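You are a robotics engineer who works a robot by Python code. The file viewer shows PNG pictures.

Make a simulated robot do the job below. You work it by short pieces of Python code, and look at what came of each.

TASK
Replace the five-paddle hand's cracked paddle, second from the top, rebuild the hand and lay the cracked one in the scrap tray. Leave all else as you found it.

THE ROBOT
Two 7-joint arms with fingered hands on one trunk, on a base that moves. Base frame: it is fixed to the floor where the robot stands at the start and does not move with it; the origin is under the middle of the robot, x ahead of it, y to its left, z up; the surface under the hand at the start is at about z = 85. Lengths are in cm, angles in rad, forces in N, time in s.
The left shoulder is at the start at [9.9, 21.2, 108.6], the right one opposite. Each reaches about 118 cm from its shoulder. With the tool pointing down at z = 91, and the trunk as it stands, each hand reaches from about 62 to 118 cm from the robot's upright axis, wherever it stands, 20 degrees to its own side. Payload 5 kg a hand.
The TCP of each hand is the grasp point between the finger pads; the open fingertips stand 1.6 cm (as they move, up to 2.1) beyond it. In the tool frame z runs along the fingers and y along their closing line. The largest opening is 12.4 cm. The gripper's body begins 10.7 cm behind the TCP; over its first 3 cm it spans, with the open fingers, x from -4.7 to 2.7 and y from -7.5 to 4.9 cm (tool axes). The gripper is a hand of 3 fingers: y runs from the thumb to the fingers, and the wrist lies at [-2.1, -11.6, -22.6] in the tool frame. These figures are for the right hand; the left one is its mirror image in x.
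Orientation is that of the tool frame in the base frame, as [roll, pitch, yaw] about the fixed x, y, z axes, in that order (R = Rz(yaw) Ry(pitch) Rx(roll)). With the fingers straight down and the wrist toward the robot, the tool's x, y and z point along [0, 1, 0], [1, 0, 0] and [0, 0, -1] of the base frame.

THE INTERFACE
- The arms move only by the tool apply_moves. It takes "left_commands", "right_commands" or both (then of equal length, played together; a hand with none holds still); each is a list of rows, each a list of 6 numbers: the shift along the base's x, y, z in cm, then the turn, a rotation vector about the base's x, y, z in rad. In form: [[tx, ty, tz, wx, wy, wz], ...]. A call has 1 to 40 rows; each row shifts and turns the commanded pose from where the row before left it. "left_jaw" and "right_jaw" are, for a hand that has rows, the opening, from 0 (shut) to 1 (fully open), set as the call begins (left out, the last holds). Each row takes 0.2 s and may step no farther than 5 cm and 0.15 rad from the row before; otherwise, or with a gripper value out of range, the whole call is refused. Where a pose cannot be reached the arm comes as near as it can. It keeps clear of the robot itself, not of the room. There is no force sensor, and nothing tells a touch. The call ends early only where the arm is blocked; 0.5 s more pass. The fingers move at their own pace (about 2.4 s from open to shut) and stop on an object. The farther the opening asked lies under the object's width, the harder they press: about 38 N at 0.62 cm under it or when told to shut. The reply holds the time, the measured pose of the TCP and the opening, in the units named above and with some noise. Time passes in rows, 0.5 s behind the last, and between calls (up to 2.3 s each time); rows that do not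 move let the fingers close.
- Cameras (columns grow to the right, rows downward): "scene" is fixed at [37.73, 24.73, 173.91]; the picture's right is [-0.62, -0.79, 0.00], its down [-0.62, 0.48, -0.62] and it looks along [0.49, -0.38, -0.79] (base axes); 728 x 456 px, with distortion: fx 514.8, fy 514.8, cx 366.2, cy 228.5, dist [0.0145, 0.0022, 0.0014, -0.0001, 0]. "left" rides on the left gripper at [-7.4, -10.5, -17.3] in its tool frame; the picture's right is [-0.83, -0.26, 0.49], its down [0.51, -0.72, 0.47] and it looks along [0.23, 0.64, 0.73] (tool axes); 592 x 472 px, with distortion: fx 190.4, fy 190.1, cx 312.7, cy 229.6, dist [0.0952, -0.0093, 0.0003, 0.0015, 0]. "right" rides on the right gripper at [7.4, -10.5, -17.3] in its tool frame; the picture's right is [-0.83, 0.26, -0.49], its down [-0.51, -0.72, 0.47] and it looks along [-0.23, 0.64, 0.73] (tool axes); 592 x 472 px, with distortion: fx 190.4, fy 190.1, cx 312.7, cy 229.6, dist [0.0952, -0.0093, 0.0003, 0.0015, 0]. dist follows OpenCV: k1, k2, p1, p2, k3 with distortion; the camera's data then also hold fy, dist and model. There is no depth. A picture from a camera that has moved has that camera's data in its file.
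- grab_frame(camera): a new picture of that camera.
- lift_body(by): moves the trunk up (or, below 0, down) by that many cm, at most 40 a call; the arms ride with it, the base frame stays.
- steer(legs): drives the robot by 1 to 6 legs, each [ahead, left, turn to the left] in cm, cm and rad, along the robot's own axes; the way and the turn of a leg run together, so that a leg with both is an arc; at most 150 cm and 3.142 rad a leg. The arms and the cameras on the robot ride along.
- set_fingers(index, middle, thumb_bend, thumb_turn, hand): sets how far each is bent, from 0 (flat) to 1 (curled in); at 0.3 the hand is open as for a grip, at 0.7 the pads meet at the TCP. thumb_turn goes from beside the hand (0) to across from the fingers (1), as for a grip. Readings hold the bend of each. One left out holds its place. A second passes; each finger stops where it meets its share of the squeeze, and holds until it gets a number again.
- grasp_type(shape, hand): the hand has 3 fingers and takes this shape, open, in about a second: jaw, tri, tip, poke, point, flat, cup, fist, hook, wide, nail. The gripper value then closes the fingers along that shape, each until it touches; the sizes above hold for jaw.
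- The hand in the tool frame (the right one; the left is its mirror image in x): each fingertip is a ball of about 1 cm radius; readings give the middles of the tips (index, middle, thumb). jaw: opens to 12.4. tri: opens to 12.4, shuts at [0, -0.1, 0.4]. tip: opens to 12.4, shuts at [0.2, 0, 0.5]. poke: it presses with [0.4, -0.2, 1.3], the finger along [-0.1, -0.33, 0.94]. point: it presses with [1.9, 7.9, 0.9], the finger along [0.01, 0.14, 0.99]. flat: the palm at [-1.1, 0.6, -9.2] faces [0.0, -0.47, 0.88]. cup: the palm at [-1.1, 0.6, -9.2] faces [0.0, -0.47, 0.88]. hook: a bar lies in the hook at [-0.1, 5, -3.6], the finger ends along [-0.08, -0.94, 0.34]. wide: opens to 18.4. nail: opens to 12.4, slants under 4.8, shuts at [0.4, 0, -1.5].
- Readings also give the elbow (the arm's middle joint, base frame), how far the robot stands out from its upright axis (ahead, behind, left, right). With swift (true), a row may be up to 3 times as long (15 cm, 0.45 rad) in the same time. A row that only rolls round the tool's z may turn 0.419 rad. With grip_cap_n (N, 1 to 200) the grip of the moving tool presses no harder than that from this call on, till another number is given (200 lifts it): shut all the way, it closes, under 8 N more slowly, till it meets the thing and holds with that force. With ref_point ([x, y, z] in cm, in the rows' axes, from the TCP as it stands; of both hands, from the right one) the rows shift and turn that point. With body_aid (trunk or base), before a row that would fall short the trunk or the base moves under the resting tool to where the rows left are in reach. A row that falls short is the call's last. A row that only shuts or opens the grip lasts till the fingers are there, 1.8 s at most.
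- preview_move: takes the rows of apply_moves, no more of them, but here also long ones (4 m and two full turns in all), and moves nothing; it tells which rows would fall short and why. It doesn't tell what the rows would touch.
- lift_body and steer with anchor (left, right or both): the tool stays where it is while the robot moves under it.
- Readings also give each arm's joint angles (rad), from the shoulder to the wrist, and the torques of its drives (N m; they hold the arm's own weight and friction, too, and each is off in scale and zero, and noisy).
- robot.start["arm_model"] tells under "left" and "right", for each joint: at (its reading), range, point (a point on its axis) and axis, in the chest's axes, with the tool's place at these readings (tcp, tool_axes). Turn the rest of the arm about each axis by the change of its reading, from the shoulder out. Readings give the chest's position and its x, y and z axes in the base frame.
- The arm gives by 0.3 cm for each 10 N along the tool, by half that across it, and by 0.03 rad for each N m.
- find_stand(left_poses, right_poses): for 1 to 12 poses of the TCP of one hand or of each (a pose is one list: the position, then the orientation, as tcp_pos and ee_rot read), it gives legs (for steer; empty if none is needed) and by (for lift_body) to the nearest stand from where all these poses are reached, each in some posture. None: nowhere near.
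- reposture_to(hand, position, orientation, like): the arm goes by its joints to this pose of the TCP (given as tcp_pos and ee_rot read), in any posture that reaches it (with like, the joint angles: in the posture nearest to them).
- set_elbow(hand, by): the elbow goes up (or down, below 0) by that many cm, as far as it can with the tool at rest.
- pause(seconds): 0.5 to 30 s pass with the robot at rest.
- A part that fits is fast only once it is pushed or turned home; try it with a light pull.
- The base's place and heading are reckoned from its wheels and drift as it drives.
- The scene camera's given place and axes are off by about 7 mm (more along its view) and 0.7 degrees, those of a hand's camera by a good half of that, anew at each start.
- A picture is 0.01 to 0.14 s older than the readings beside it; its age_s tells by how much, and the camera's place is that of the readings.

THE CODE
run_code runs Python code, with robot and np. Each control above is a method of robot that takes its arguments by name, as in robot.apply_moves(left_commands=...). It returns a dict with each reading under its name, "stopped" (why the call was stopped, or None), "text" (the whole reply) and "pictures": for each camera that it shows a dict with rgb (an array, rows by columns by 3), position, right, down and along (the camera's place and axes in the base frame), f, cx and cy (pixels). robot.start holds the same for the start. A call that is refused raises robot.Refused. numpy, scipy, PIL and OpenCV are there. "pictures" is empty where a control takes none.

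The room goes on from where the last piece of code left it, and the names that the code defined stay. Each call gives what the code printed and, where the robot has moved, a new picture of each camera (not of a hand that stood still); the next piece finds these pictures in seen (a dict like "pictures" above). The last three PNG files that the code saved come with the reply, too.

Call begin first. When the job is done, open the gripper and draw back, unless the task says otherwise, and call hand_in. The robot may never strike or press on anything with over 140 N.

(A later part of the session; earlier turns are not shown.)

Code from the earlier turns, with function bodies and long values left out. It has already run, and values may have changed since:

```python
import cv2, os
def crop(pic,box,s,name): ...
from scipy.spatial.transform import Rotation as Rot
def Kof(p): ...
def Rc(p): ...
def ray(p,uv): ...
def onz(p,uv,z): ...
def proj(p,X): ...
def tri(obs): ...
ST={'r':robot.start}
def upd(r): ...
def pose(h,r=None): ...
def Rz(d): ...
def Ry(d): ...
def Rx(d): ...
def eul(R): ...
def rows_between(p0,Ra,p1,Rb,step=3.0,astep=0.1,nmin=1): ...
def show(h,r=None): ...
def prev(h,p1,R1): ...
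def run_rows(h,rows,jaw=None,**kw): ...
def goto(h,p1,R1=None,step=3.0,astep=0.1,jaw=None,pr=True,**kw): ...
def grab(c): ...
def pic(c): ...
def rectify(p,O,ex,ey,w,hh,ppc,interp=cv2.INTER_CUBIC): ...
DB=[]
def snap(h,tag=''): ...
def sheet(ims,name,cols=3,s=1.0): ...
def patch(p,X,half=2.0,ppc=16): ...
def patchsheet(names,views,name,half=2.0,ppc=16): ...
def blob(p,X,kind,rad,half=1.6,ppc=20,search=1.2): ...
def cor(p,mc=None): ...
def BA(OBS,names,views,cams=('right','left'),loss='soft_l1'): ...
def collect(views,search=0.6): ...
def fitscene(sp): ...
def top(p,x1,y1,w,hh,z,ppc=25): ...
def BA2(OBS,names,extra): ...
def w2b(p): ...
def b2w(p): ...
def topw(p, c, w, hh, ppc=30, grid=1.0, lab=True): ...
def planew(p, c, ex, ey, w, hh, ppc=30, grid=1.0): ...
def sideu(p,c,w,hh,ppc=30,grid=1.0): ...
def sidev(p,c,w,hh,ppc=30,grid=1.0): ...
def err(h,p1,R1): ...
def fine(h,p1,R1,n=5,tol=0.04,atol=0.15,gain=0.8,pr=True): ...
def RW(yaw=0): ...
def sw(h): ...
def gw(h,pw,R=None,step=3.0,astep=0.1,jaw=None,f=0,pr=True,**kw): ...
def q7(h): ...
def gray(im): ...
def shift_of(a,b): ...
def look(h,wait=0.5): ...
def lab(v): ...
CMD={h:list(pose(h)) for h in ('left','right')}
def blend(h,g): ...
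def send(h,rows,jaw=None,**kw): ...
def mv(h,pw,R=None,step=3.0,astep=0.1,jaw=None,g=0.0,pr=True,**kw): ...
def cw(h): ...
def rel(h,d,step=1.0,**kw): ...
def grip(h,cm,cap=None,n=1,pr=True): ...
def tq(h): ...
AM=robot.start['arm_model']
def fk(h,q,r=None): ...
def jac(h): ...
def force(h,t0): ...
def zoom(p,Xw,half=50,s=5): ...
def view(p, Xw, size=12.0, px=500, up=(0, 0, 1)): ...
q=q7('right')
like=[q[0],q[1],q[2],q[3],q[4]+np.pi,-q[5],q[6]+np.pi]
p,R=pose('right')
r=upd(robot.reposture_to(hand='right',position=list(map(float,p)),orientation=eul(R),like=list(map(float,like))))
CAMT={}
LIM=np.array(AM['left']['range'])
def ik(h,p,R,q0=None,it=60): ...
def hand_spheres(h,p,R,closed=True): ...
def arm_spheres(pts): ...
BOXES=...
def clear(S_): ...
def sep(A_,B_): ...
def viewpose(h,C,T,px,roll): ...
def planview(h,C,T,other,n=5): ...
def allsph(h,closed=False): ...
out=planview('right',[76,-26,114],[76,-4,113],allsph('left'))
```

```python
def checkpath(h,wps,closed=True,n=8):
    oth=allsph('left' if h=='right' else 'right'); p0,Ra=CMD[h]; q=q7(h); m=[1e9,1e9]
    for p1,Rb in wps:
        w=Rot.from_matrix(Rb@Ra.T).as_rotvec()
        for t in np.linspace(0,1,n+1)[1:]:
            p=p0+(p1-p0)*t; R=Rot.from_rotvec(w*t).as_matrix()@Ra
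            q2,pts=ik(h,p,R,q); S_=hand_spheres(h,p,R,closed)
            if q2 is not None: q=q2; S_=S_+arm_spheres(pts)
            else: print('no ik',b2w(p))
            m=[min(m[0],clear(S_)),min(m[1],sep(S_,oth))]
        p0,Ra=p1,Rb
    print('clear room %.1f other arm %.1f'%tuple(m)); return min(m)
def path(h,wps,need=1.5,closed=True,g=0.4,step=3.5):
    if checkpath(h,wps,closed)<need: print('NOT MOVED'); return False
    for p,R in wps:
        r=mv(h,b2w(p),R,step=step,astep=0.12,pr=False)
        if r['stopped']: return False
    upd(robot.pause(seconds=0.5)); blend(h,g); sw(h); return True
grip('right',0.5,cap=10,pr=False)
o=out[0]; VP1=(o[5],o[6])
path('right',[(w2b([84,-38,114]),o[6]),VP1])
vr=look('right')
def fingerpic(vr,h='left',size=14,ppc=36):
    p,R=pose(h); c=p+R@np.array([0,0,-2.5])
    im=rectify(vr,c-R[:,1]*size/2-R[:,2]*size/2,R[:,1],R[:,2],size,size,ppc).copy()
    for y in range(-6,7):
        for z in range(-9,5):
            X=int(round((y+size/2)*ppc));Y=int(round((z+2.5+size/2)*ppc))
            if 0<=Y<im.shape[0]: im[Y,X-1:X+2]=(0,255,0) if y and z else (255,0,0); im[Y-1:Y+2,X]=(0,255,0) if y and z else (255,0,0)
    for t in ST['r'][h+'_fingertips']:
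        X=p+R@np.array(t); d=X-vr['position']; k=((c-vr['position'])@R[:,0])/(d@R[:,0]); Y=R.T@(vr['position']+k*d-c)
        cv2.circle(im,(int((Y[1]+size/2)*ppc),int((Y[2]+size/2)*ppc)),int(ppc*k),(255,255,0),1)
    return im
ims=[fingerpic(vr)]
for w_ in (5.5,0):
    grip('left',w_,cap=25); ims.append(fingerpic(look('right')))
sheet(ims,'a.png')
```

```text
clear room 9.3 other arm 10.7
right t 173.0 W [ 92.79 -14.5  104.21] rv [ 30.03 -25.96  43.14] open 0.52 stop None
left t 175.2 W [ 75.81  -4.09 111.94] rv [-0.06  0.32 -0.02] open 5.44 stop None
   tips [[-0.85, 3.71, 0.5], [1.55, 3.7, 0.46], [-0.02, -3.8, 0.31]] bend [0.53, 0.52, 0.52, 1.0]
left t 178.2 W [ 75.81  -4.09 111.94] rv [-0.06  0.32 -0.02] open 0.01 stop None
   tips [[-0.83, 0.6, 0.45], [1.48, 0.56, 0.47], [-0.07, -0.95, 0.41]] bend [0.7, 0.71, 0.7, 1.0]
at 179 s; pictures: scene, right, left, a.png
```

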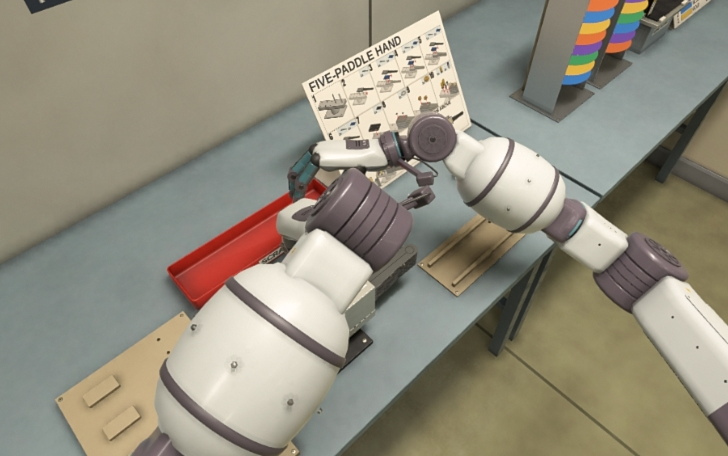

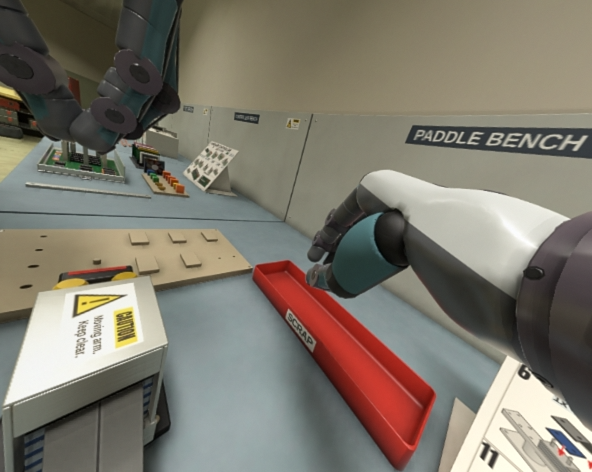

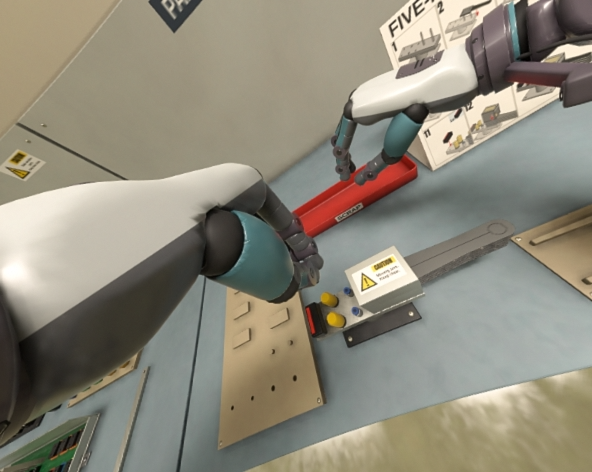

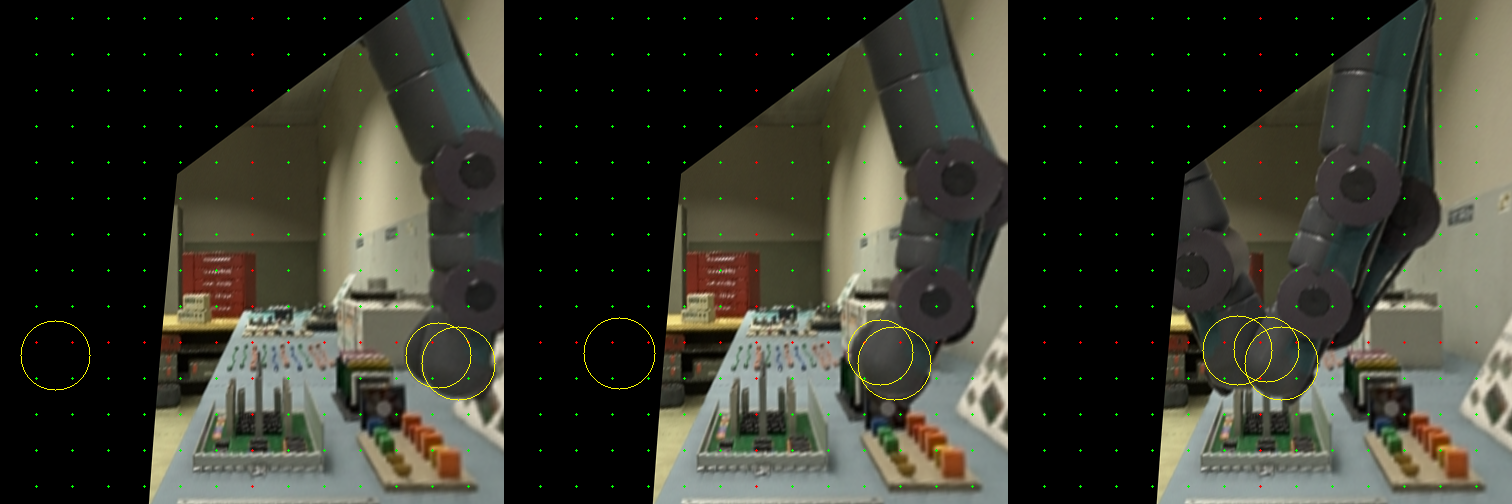

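```python
mv('left',[80,-3,106.5],RW(),g=0.3)
def shape(h,s):
    r=upd(robot.grasp_type(shape=s,hand=h)); return r
ims=[]
for s_,ws in [('jaw',(5.5,)),('tri',(5.0,1.5)),('tip',(5.0,1.5)),('nail',(6.0,4.6,2.2,1.0))]:
    shape('left',s_)
    for w_ in ws:
        print(s_,w_); grip('left',w_,cap=25); im=fingerpic(look('right'),size=13,ppc=36); cv2.putText(im,'%s %g'%(s_,w_),(5,20),0,0.7,(255,255,255),2); ims.append(im)
sheet(ims,'a.png')
```

```text
left t 180.5 W [ 80.12  -3.1  106.53] rv [ 0.11 -0.21 -0.02] open 0.01 stop None
jaw 5.5
left t 183.6 W [ 80.12  -3.11 106.53] rv [ 0.11 -0.21 -0.02] open 5.47 stop None
   tips [[-0.84, 3.69, 0.55], [1.66, 3.62, 0.47], [0.02, -3.87, 0.39]] bend [0.52, 0.52, 0.52, 1.0]
tri 5.0
left t 187.6 W [ 80.12  -3.11 106.53] rv [ 0.11 -0.21 -0.02] open 5.01 stop None
   tips [[-1.17, 3.38, 0.49], [1.3, 3.49, 0.56], [0.13, -3.6, 0.32]] bend [0.54, 0.54, 0.53, 1.0]
tri 1.5
left t 189.6 W [ 80.12  -3.11 106.53] rv [ 0.11 -0.21 -0.02] open 1.61 stop None
   tips [[-1.11, 1.6, 0.4], [1.29, 1.56, 0.44], [-0.01, -1.72, 0.35]] bend [0.67, 0.66, 0.65, 1.0]
tip 5.0
left t 193.6 W [ 80.12  -3.11 106.53] rv [ 0.11 -0.21 -0.02] open 4.79 stop None
   tips [[-0.01, 3.43, 0.49], [1.32, -0.4, -5.76], [-0.05, -3.56, 0.45]] bend [0.53, 0.93, 0.55, 1.0]
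tip 1.5
left t 195.6 W [ 80.12  -3.11 106.53] rv [ 0.11 -0.21 -0.02] open 1.7 stop None
   tips [[-0.31, 1.58, 0.56], [1.27, -0.42, -5.81], [-0.07, -1.8, 0.32]] bend [0.66, 0.93, 0.64, 1.0]
nail 6.0
left t 199.0 W [ 80.12  -3.11 106.53] rv [ 0.11 -0.21 -0.02] open 6.2 stop None
   tips [[-0.09, 3.49, -0.41], [1.33, -0.34, -5.92], [-0.11, -3.6, -0.49]] bend [0.58, 0.94, 0.48, 1.0]
nail 4.6
left t 200.9 W [ 80.12  -3.11 106.53] rv [ 0.11 -0.21 -0.02] open 4.7 stop None
   tips [[-0.3, 3.25, -1.54], [1.24, -0.41, -5.74], [-0.33, -3.37, -1.61]] bend [0.65, 0.93, 0.45, 1.0]
nail 2.2
left t 203.1 W [ 80.13  -3.11 106.53] rv [ 0.11 -0.21 -0.02] open 2.08 stop None
   tips [[-0.51, 1.94, -1.47], [1.24, -0.41, -5.74], [-0.21, -2.04, -1.73]] bend [0.72, 0.93, 0.5, 1.0]
nail 1.0
left t 204.9 W [ 80.13  -3.11 106.53] rv [ 0.11 -0.21 -0.02] open 0.83 stop None
   tips [[-0.58, 1.45, -1.53], [1.24, -0.41, -5.74], [-0.26, -1.41, -1.71]] bend [0.74, 0.93, 0.5, 1.0]
at 205 s; pictures: scene, left, a.png
```

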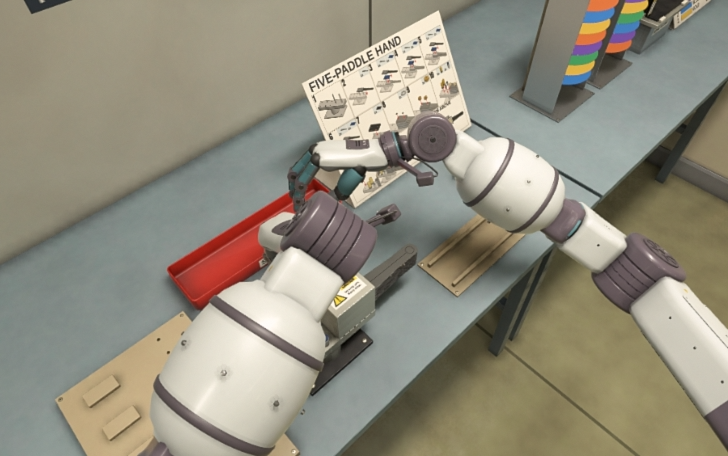

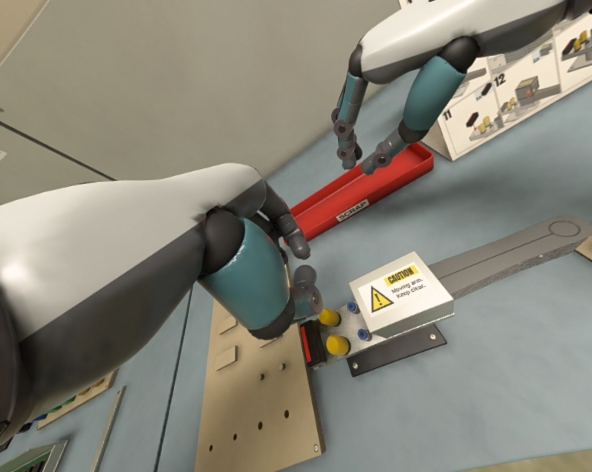

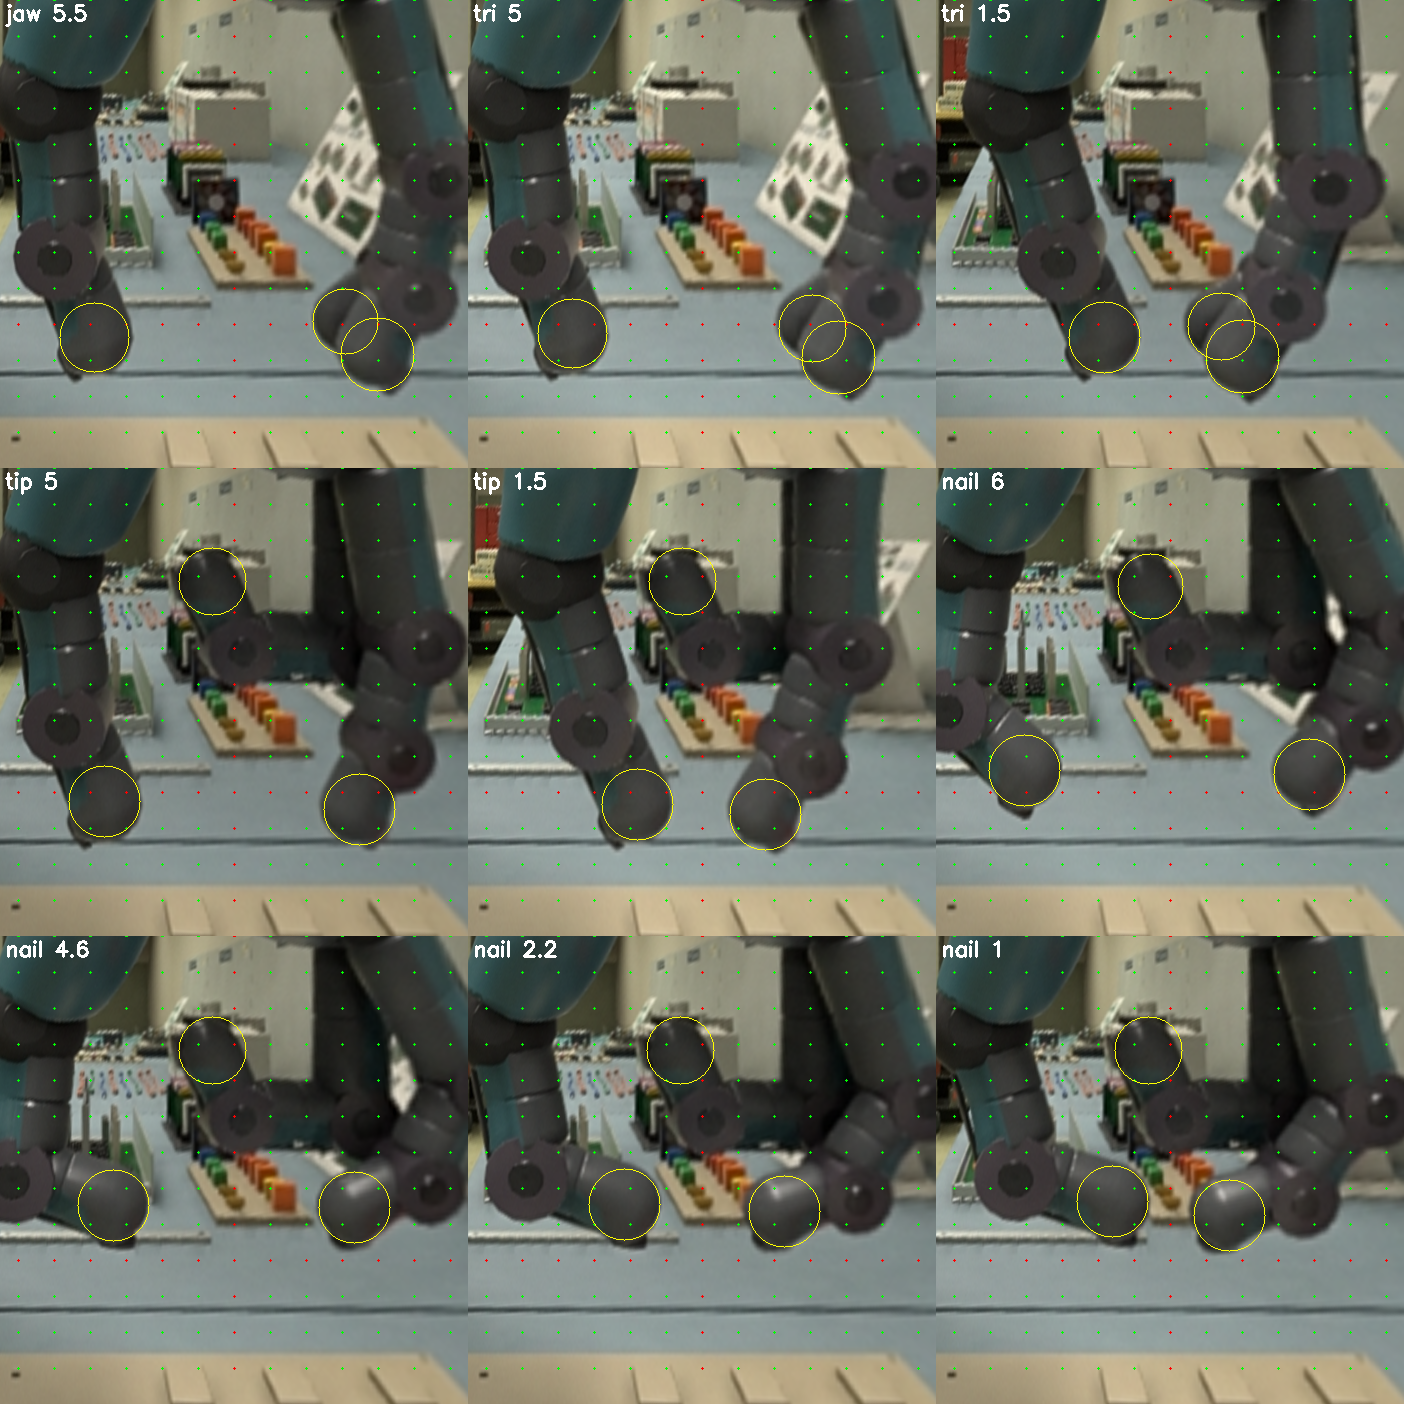

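```python
shape('left','tri'); grip('left',8.5,pr=False)
def sph_at(h,pw,R,closed=False):
    q,pts=ik(h,w2b(pw),R); return hand_spheres(h,w2b(pw),R,closed)+(arm_spheres(pts) if q is not None else [])
def planview(h,C,T,other,n=4,minc=2):
    out=[]
    pxs=[(140,140),(130,230),(150,330),(220,110),(210,230),(310,90),(420,90),(230,370)]
    for px in pxs:
        if h=='left': px=(min(625-px[0],470),px[1])
        for roll in range(-180,180,15):
            p,R=viewpose(h,C,T,px,roll); H_=hand_spheres(h,p,R)
            c=min(clear(H_),sep(H_,other)-1)
            if c<minc: continue
            q,pts=ik(h,p,R)
            if q is None: continue
            A_=arm_spheres(pts); c=min(c,clear(A_),sep(A_,other)-1)
            if c<minc: continue
            ang=np.degrees(np.linalg.norm(Rot.from_matrix(R@RW().T).as_rotvec()))
            out.append((min(c,6)-ang/30,c,ang,px,roll,p,R,q))
    out.sort(key=lambda o:-o[0])
    for o in out[:n]: print(round(o[1],1),round(o[2]),o[3],o[4],b2w(o[5]).round(1),o[7].round(2))
    return out
oth=sph_at('left',[76.85,-9.2,98],RW())+sph_at('left',[76.85,-9.2,106],RW())
for C in ([76.85,-30,103.5],[76.85,-28,105],[68,-25,102]):
    print(C); out=planview('right',C,[76.85,-9,98],oth)
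```

```text
[76.85, -30, 103.5]
4.0 66 (140, 140) -15 [ 94.1 -18.1  95.5] [ 1.76  0.59 -0.78  1.3   1.81 -0.92 -0.76]
4.3 77 (140, 140) -30 [ 94.7 -16.9 100. ] [ 1.73  0.56 -0.7   1.33  1.85 -0.88 -1.  ]
4.2 76 (220, 110) -30 [ 92.4 -17.1  93.8] [ 1.82  0.56 -0.86  1.29  1.77 -1.09 -0.96]
4.1 89 (140, 140) -45 [ 94.2 -15.7 104.4] [ 1.69  0.53 -0.6   1.38  1.91 -0.86 -1.26]
[76.85, -28, 105]
5.5 65 (140, 140) -15 [ 94.1 -16.9  95.9] [ 1.81  0.58 -0.85  1.32  1.73 -0.94 -0.7 ]
4.3 76 (140, 140) -30 [ 94.7 -15.3 100.2] [ 1.78  0.56 -0.76  1.35  1.78 -0.89 -0.95]
3.2 55 (140, 140) 0 [ 92.3 -18.4  91.8] [ 1.83  0.61 -0.92  1.31  1.71 -1.01 -0.47]
5.1 128 (130, 230) 165 [ 60.5 -13.7  99.5] [ 1.9   0.93 -1.17  1.79  2.49 -1.53  2.3 ]
[68, -25, 102]
4.7 69 (140, 140) -45 [ 90.  -20.9 103.5] [ 1.65  0.82 -0.82  1.82  0.87 -0.44 -0.05]
4.2 69 (130, 230) -30 [ 89.5 -18.7 103. ] [ 1.56  0.78 -0.75  1.75  1.29 -0.28 -0.15]
2.9 57 (140, 140) -30 [ 90.1 -22.1  99. ] [ 1.68  0.84 -0.89  1.79  0.9  -0.52  0.16]
2.4 62 (220, 110) -45 [ 89.4 -20.6  96.9] [ 1.8   0.82 -1.    1.76  1.09 -0.68 -0.2 ]
at 208 s; pictures: scene, left
```

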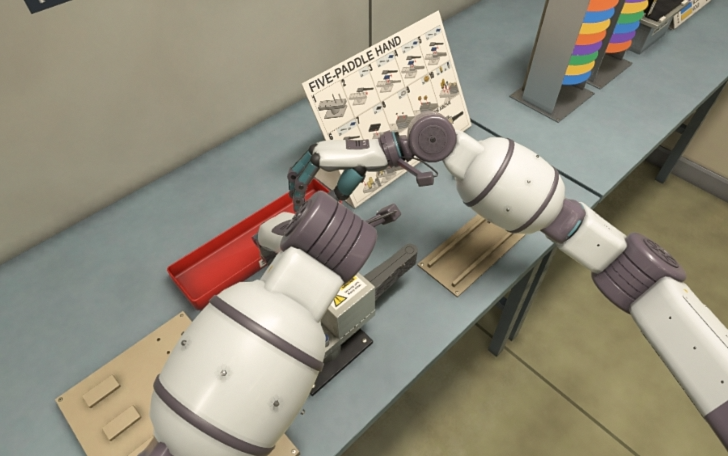

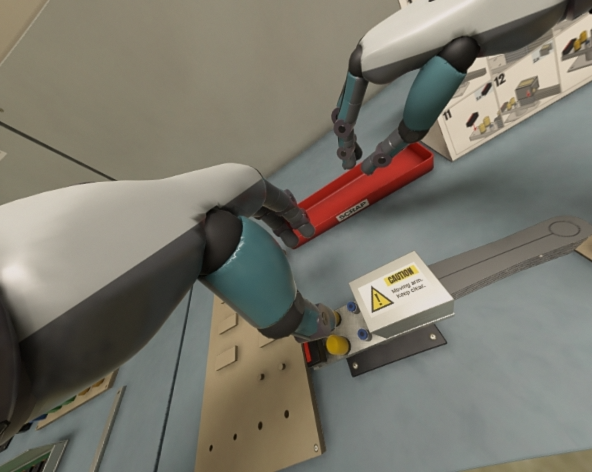

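```python
mv('left',[76.85,-9.2,106],RW(),g=0.3)
VP2=viewpose('right',[76.85,-29,104.5],[76.85,-9,98],(140,140),-20)
path('right',[VP2],step=2)
mv('left',[76.85,-9.2,102],RW(),g=0.3)
mv('left',[76.85,-9.2,98.7],RW(),step=1,g=0.3)
t0=tq('left')
ims=[sidev(look('right'),[76.85,-9.2,98],14,14,36)]
grip('left',0,cap=10); upd(robot.pause(seconds=1)); sw('left'); print(ST['r']['left_fingertips'],force('left',t0))
ims.append(sidev(look('right'),[76.85,-9.2,98],14,14,36))
sheet(ims,'a.png',cols=2)
```

```text
left t 209.9 W [ 77.11  -9.24 106.14] rv [ 0.11 -0.21 -0.02] open 8.5 stop None
clear room 5.2 other arm 6.4
right t 211.7 W [ 94.61 -17.07  97.31] rv [ 12.11 -34.61  58.04] open 0.52 stop None
left t 213.1 W [ 77.    -9.3  102.03] rv [ 0.11 -0.21 -0.02] open 8.5 stop None
left t 214.7 W [76.89 -9.22 98.65] rv [ 0.11 -0.21 -0.02] open 8.5 stop None
left t 217.3 W [76.9  -9.22 98.61] rv [ 0.11 -0.21 -0.02] open 4.86 stop None
   tips [[-1.2, 3.09, 0.47], [1.24, 3.03, 0.38], [0.01, -3.61, 0.36]] bend [0.56, 0.56, 0.52, 1.0]
left t 218.3 W [76.92 -9.06 98.81] rv [ 0.23 -0.32 -0.02] open 4.72 stop None
[[-1.2, 3.09, 0.47], [1.33, 3.15, 0.39], [0.01, -3.61, 0.36]] [0.7 0.8 1.7]
at 219 s; pictures: scene, right, left, a.png
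```

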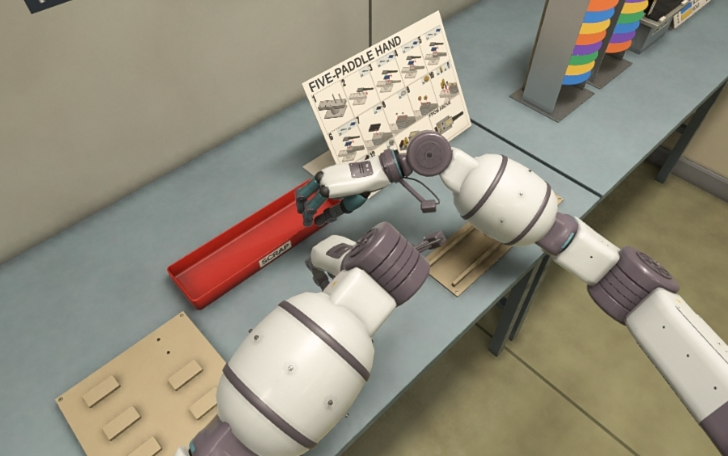

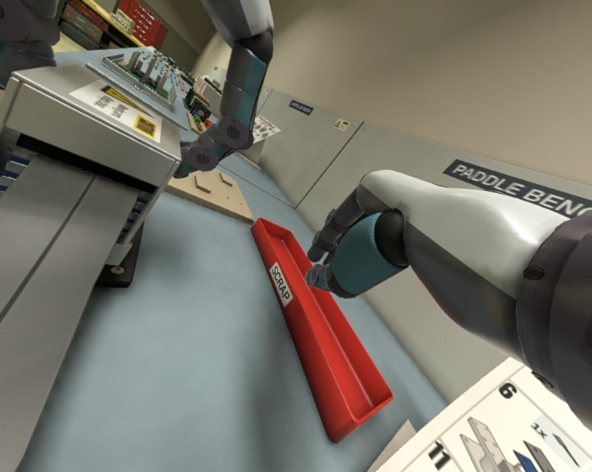

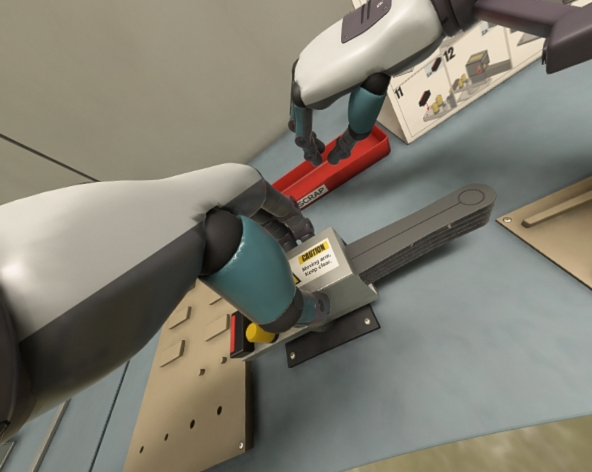

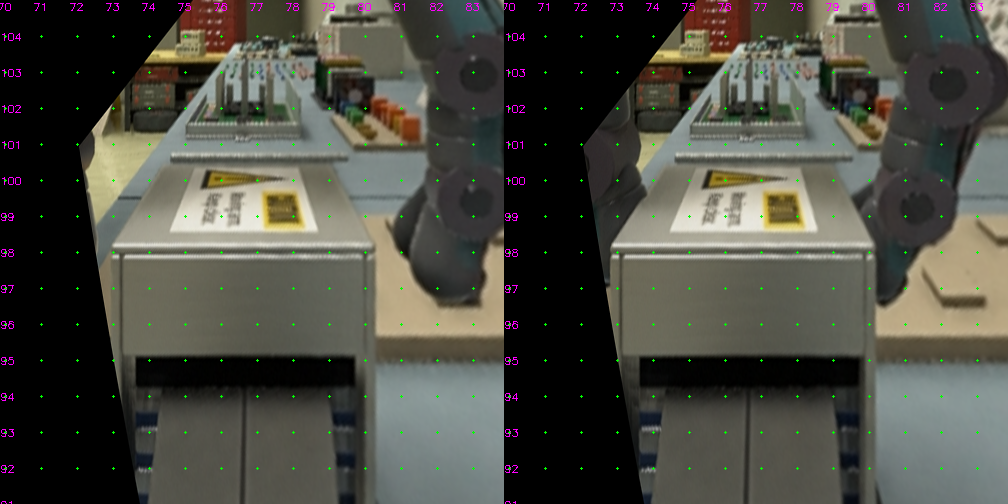

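```python
ims=[]
for i in range(3):
    rel('left',[0,0,0.4]); v=look('right'); print('   F',force('left',t0),ST['r']['left_fingertips']); ims.append(sidev(v,[76.85,-13.5,97],12,14,36))
sheet(ims,'a.png')
```

```text
left t 219.3 W [76.89 -9.19 98.75] rv [ 0.23 -0.09 -0.02] open 4.65 stop None
   F [ 1.7 -2.1 -5.8] [[-1.2, 3.09, 0.47], [1.24, 3.16, 0.46], [0.01, -3.61, 0.36]]
left t 220.3 W [77.02 -9.19 98.9 ] rv [ 0.23 -0.09 -0.02] open 4.62 stop None
   F [  1.8  -2.3 -10.2] [[-1.2, 3.09, 0.47], [1.24, 3.25, 0.42], [0.01, -3.61, 0.36]]
left t 221.5 W [76.92 -9.06 99.93] rv [ 0.   -0.44  0.1 ] open 4.62 stop None
   F [ 0.8 -0.2 -0.2] [[-1.32, 3.02, 0.54], [1.21, 3.1, 0.46], [0.02, -3.76, 0.32]]
at 222 s; pictures: scene, left, a.png
```

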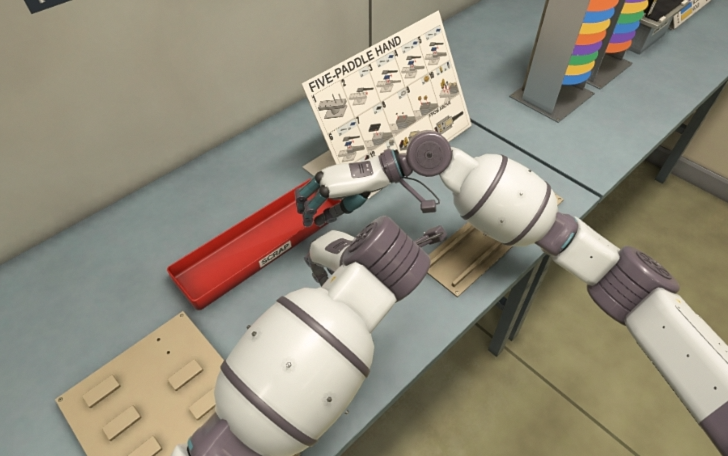

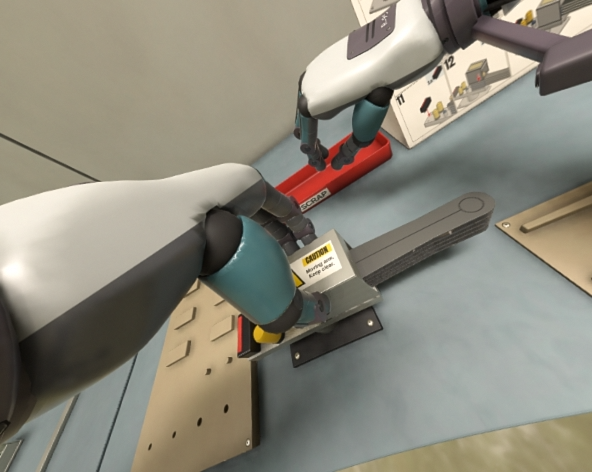

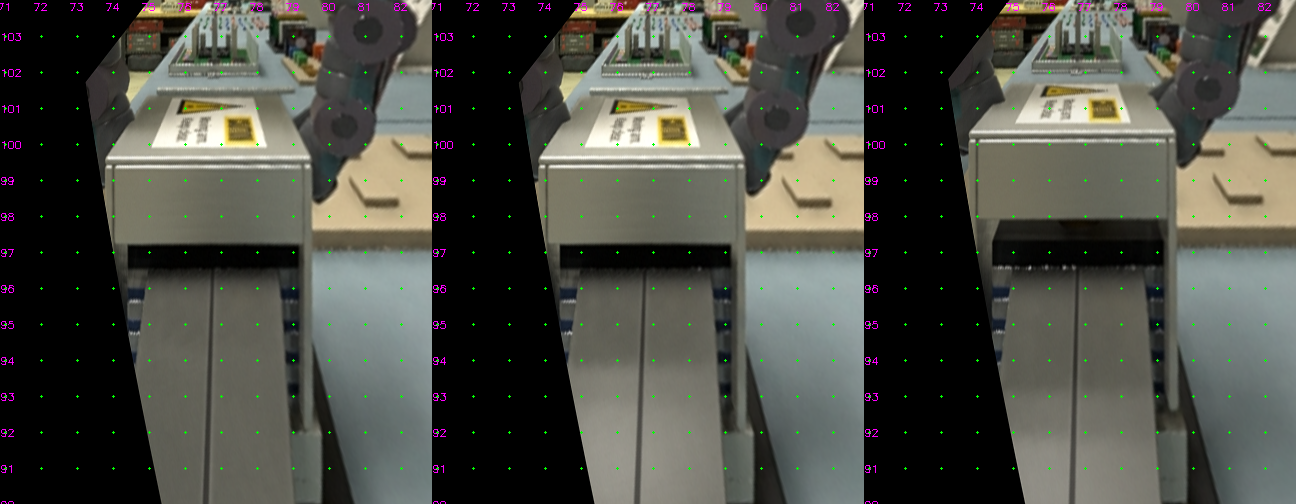

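```python
ims=[]
for i in range(4):
    rel('left',[0,0,2.2],step=0.6); v=look('right'); print('   F',force('left',t0)); ims.append(sidev(v,[76.85,-13.5,99],12,16,30))
sheet(ims,'a.png',cols=4)
COVER_HOLD=look('left')
```

```text
left t 223.2 W [ 76.84  -9.13 101.98] rv [ 0.11 -0.21 -0.07] open 3.41 stop None
   F [-0.8  0.7  0.9]
left t 225.4 W [ 76.79  -9.16 104.4 ] rv [-0.   -0.21 -0.07] open 0.01 stop None
   F [-1.1  0.1  1.2]
left t 227.2 W [ 76.86  -9.09 106.58] rv [ 0.11 -0.21 -0.07] open 0.01 stop None
   F [-2.9  2.1  1.1]
left t 229.0 W [ 76.79  -9.01 108.68] rv [-0.   -0.21 -0.07] open 0.01 stop None
   F [-1.6  1.9  1.7]
at 230 s; pictures: scene, left, a.png
```

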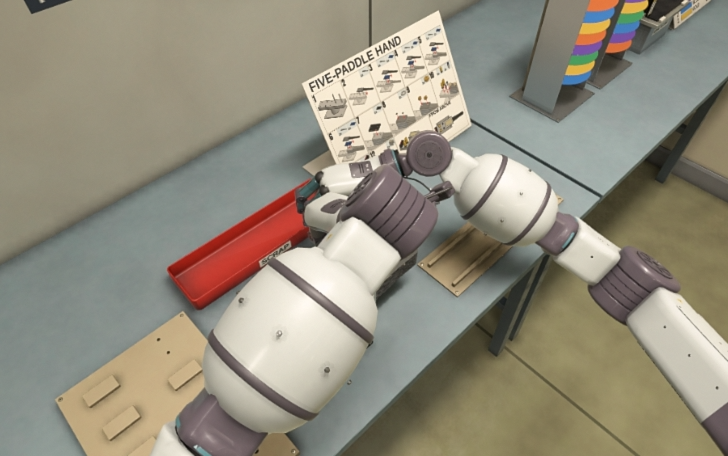

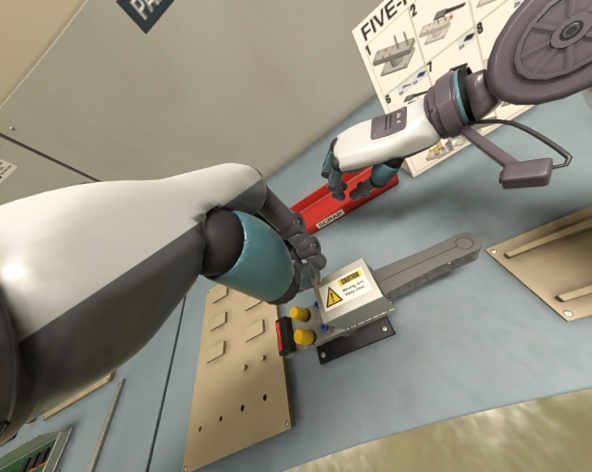

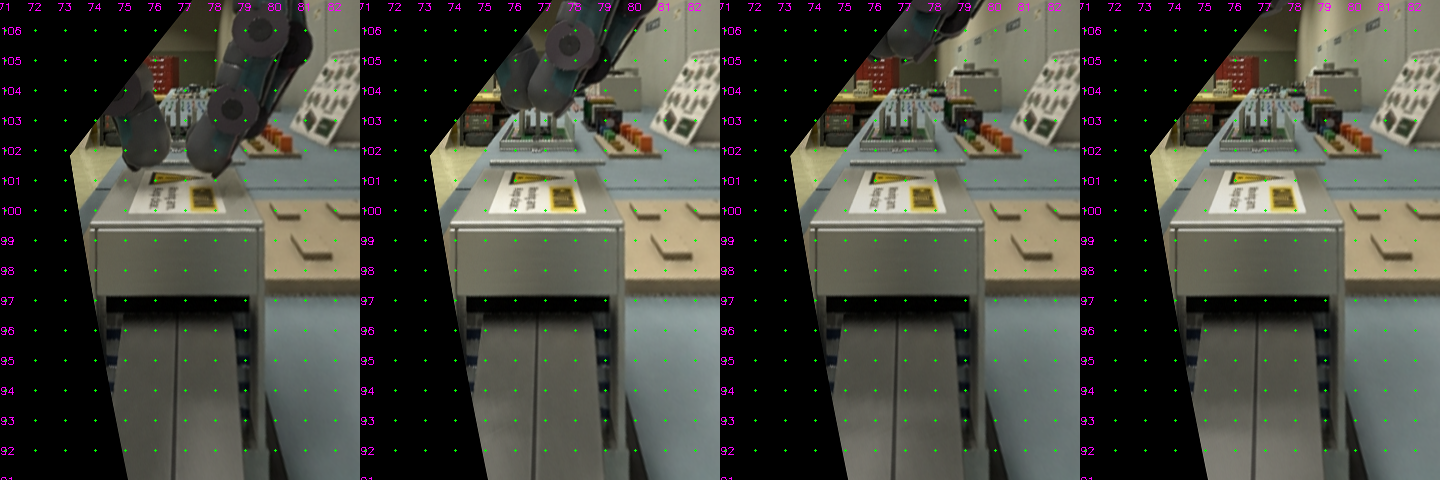

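```python
grip('left',8.0,cap=200)
mv('left',[76.8,-9.2,102],RW(),g=0.3)
mv('left',[76.8,-9.2,96.3],RW(),step=1,g=0.3)
t0=tq('left')
for w_ in (6.2,5.7,5.35,5.0):
    print('ask',w_); grip('left',w_); upd(robot.pause(seconds=1.5)); print('      later',ST['r']['left_opening'],ST['r']['left_fingertips'],force('left',t0))
sheet([sidev(look('right'),[76.85,-13.5,97],12,14,36),view(look('left'),[76.85,-9.2,97],14,504)],'a.png',cols=2)
```

```text
left t 231.2 W [ 76.79  -9.02 108.68] rv [-0.   -0.21 -0.07] open 8.08 stop None
   tips [[-1.16, 4.96, 0.52], [1.26, 5.02, 0.47], [-0.01, -5.1, 0.42]] bend [0.44, 0.44, 0.44, 0.99]
left t 232.7 W [ 76.96  -8.94 101.94] rv [-0.17  0.26  0.1 ] open 8.07 stop None
left t 234.9 W [76.71 -9.14 96.33] rv [-0.17  0.26  0.1 ] open 8.07 stop None
ask 6.2
left t 236.1 W [76.71 -9.14 96.33] rv [-0.17  0.26  0.1 ] open 6.07 stop None
   tips [[-1.23, 4.07, 0.43], [1.36, 3.99, 0.51], [0.0, -4.21, 0.38]] bend [0.5, 0.5, 0.51, 1.0]
      later 6.16 [[-1.23, 4.07, 0.43], [1.34, 4.0, 0.43], [0.0, -4.21, 0.38]] [ 2.3 -0.3 -1.4]
ask 5.7
left t 238.3 W [76.71 -9.14 96.33] rv [-0.17  0.26  0.1 ] open 5.78 stop None
   tips [[-1.22, 3.77, 0.44], [1.34, 3.84, 0.39], [0.0, -3.97, 0.37]] bend [0.51, 0.51, 0.51, 1.0]
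      later 5.73 [[-1.22, 3.77, 0.44], [1.34, 3.84, 0.39], [0.0, -3.97, 0.37]] [-1.1  2.6  0.9]
ask 5.35
left t 240.7 W [76.7  -9.19 96.28] rv [-0.17  0.26  0.1 ] open 5.33 stop None
   tips [[-1.22, 3.75, 0.51], [1.17, 3.69, 0.45], [0.04, -3.68, 0.32]] bend [0.52, 0.53, 0.53, 1.0]
      later 5.3 [[-1.22, 3.75, 0.51], [1.17, 3.69, 0.45], [-0.05, -3.77, 0.42]] [ 0.7 -0.   0.9]
ask 5.0
left t 243.1 W [76.61 -9.23 97.2 ] rv [-0.4  -0.21  0.1 ] open 5.18 stop None
   tips [[-1.22, 3.53, 0.41], [1.19, 3.62, 0.39], [0.01, -3.47, 0.37]] bend [0.54, 0.54, 0.53, 1.0]
      later 5.13 [[-1.22, 3.53, 0.41], [1.19, 3.62, 0.39], [0.01, -3.47, 0.37]] [ 0.5  4.  20.3]
at 247 s; pictures: scene, left, a.png
```

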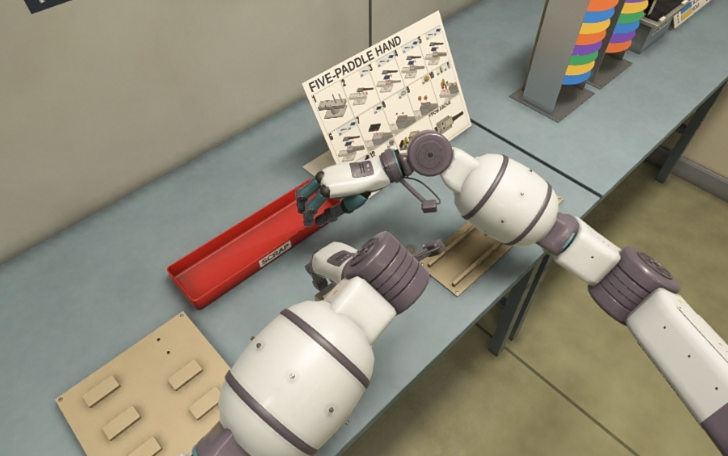

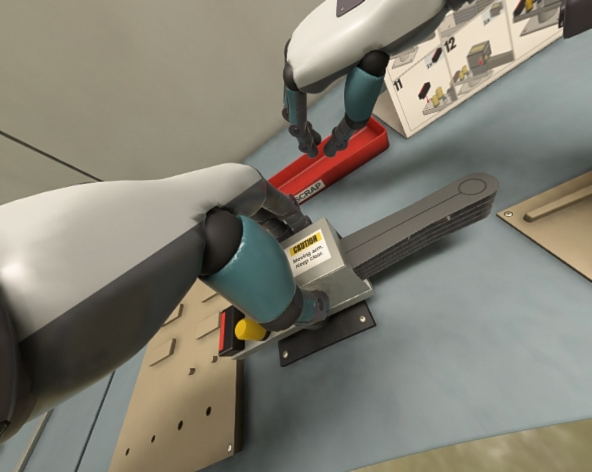

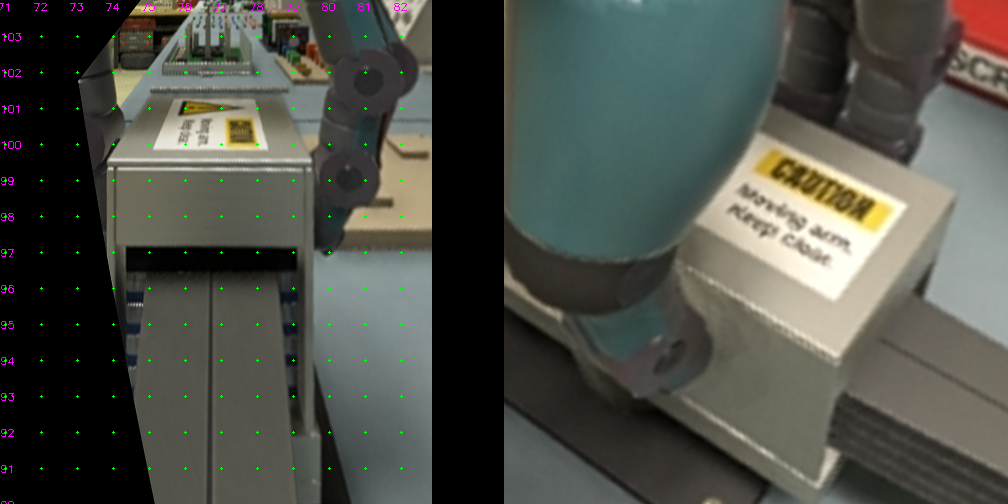

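```python
grip('left',6.4); upd(robot.pause(seconds=0.5)); sw('left'); print(force('left',t0))
t0=tq('left')
grip('left',5.3); upd(robot.pause(seconds=1)); sw('left'); print(force('left',t0))
ims=[]
for i in range(5):
    rel('left',[0,0,0.25]); v=look('right'); print('   F',force('left',t0),b2w(pose('left')[0]),ST['r']['left_fingertips']); ims.append(sidev(v,[76.85,-13.5,97],9,12,32))
sheet(ims,'a.png',cols=5)
```

```text
left t 251.3 W [76.68 -9.26 96.16] rv [-0.17  0.21  0.1 ] open 6.25 stop None
   tips [[-1.33, 4.17, 0.5], [1.27, 4.16, 0.52], [0.0, -4.26, 0.4]] bend [0.5, 0.49, 0.5, 1.0]
left t 251.8 W [76.67 -9.26 96.17] rv [-0.17  0.21  0.1 ] open 6.25 stop None
[-1.1  2.6  1.3]
left t 252.9 W [76.68 -9.25 96.14] rv [-0.17  0.21  0.1 ] open 5.3 stop None
   tips [[-1.22, 3.67, 0.55], [1.18, 3.78, 0.46], [0.04, -3.65, 0.25]] bend [0.52, 0.52, 0.53, 1.0]
left t 253.9 W [76.73 -9.27 96.13] rv [-0.17  0.21  0.1 ] open 5.56 stop None
[ 3.9 -1.5 -2.4]
left t 254.6 W [76.75 -9.23 96.29] rv [-0.17  0.26  0.1 ] open 5.34 stop None
   F [ 1.2  0.1 -4.6] [76.724 -9.216 96.48 ] [[-1.21, 3.76, 0.5], [1.14, 3.79, 0.5], [0.05, -3.8, 0.36]]
left t 255.8 W [76.76 -9.26 96.51] rv [-0.17  0.26  0.1 ] open 5.24 stop None
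   F [ 2.  -1.1 -6.1] [76.807 -9.194 96.7  ] [[-1.33, 3.69, 0.51], [1.22, 3.73, 0.55], [0.05, -3.76, 0.44]]
left t 257.1 W [76.75 -9.1  96.71] rv [-0.17  0.21  0.04] open 5.31 stop None
   F [ 3.6 -2.1 -4.3] [76.67 -9.15 96.92] [[-1.3, 3.88, 0.53], [1.22, 3.73, 0.55], [-0.03, -3.83, 0.33]]
left t 258.3 W [76.82 -9.19 97.  ] rv [-0.17  0.26  0.04] open 5.25 stop None
   F [ 2.1 -2.2 -5.4] [76.751 -9.249 97.21 ] [[-1.33, 3.72, 0.56], [1.29, 3.74, 0.5], [0.03, -3.83, 0.42]]
left t 259.5 W [76.61 -9.21 97.38] rv [-0.17  0.21  0.1 ] open 5.38 stop None
   F [ 3.3 -2.  -6. ] [76.615 -9.205 97.39 ] [[-1.26, 3.7, 0.54], [1.29, 3.74, 0.5], [0.02, -3.72, 0.32]]
at 260 s; pictures: scene, left, a.png
```

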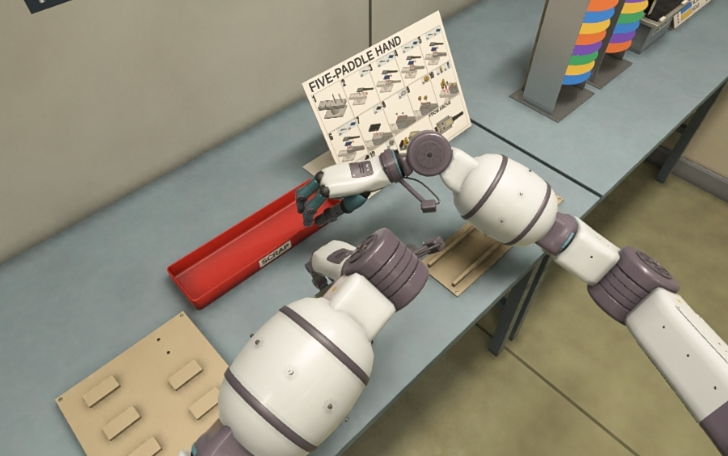

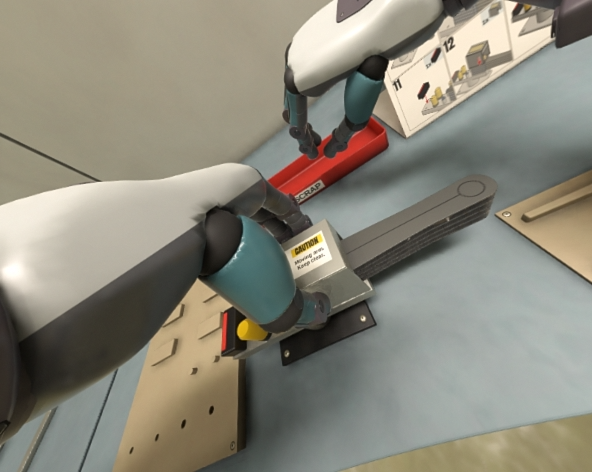

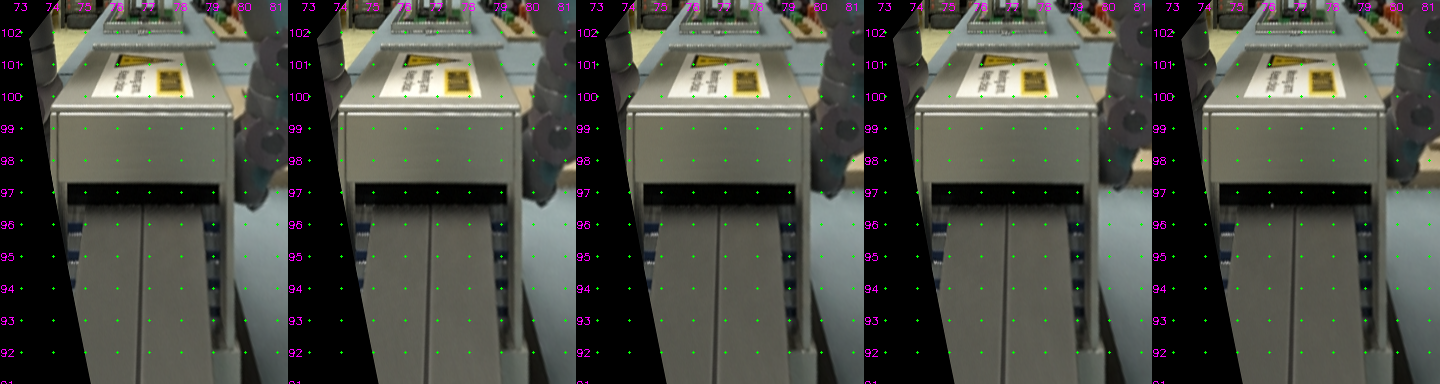

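```python
grip('left',6.4,pr=False)
mv('left',[76.75,-9.2,96.6],RW(),step=1,g=0.3)
t0=tq('left')
r=send('left',[[0,0,0,0,0,0]]*3+[[0,0,0.4,0,0,0]]*3,jaw=5.05/12.4,grip_cap_n=15); sw('left'); print('   F',force('left',t0),ST['r']['left_fingertips'])
ims=[sidev(look('right',0),[76.85,-13.5,97],9,12,32)]
for i in range(3):
    v=look('right'); sw('left'); print('   F',force('left',t0),ST['r']['left_fingertips']); ims.append(sidev(v,[76.85,-13.5,97],9,12,32))
sheet(ims,'a.png',cols=5)
```

```text
left t 262.3 W [76.62 -9.28 96.51] rv [-0.17  0.21  0.1 ] open 6.35 stop None
left t 264.6 W [76.67 -9.18 98.05] rv [ 0.17 -0.21  0.1 ] open 4.88 stop None
   F [ 1.4 -2.1  4.3] [[-1.29, 3.52, 0.5], [1.27, 3.44, 0.47], [-0.02, -3.38, 0.25]]
left t 265.2 W [76.55 -9.21 97.74] rv [ 0.17 -0.21  0.1 ] open 4.88 stop None
   F [2.8 0.2 2.5] [[-1.29, 3.52, 0.5], [1.2, 3.61, 0.44], [-0.05, -3.5, 0.38]]
left t 265.7 W [76.55 -9.21 97.74] rv [ 0.17 -0.21  0.1 ] open 4.89 stop None
   F [ 1.7 -0.5  2. ] [[-1.29, 3.52, 0.5], [1.2, 3.61, 0.44], [-0.05, -3.5, 0.38]]
left t 266.2 W [76.55 -9.21 97.74] rv [ 0.17 -0.21  0.1 ] open 4.89 stop None
   F [1.1 2.1 1.9] [[-1.29, 3.52, 0.5], [1.2, 3.61, 0.44], [-0.05, -3.5, 0.38]]
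at 266 s; pictures: scene, left, a.png
```

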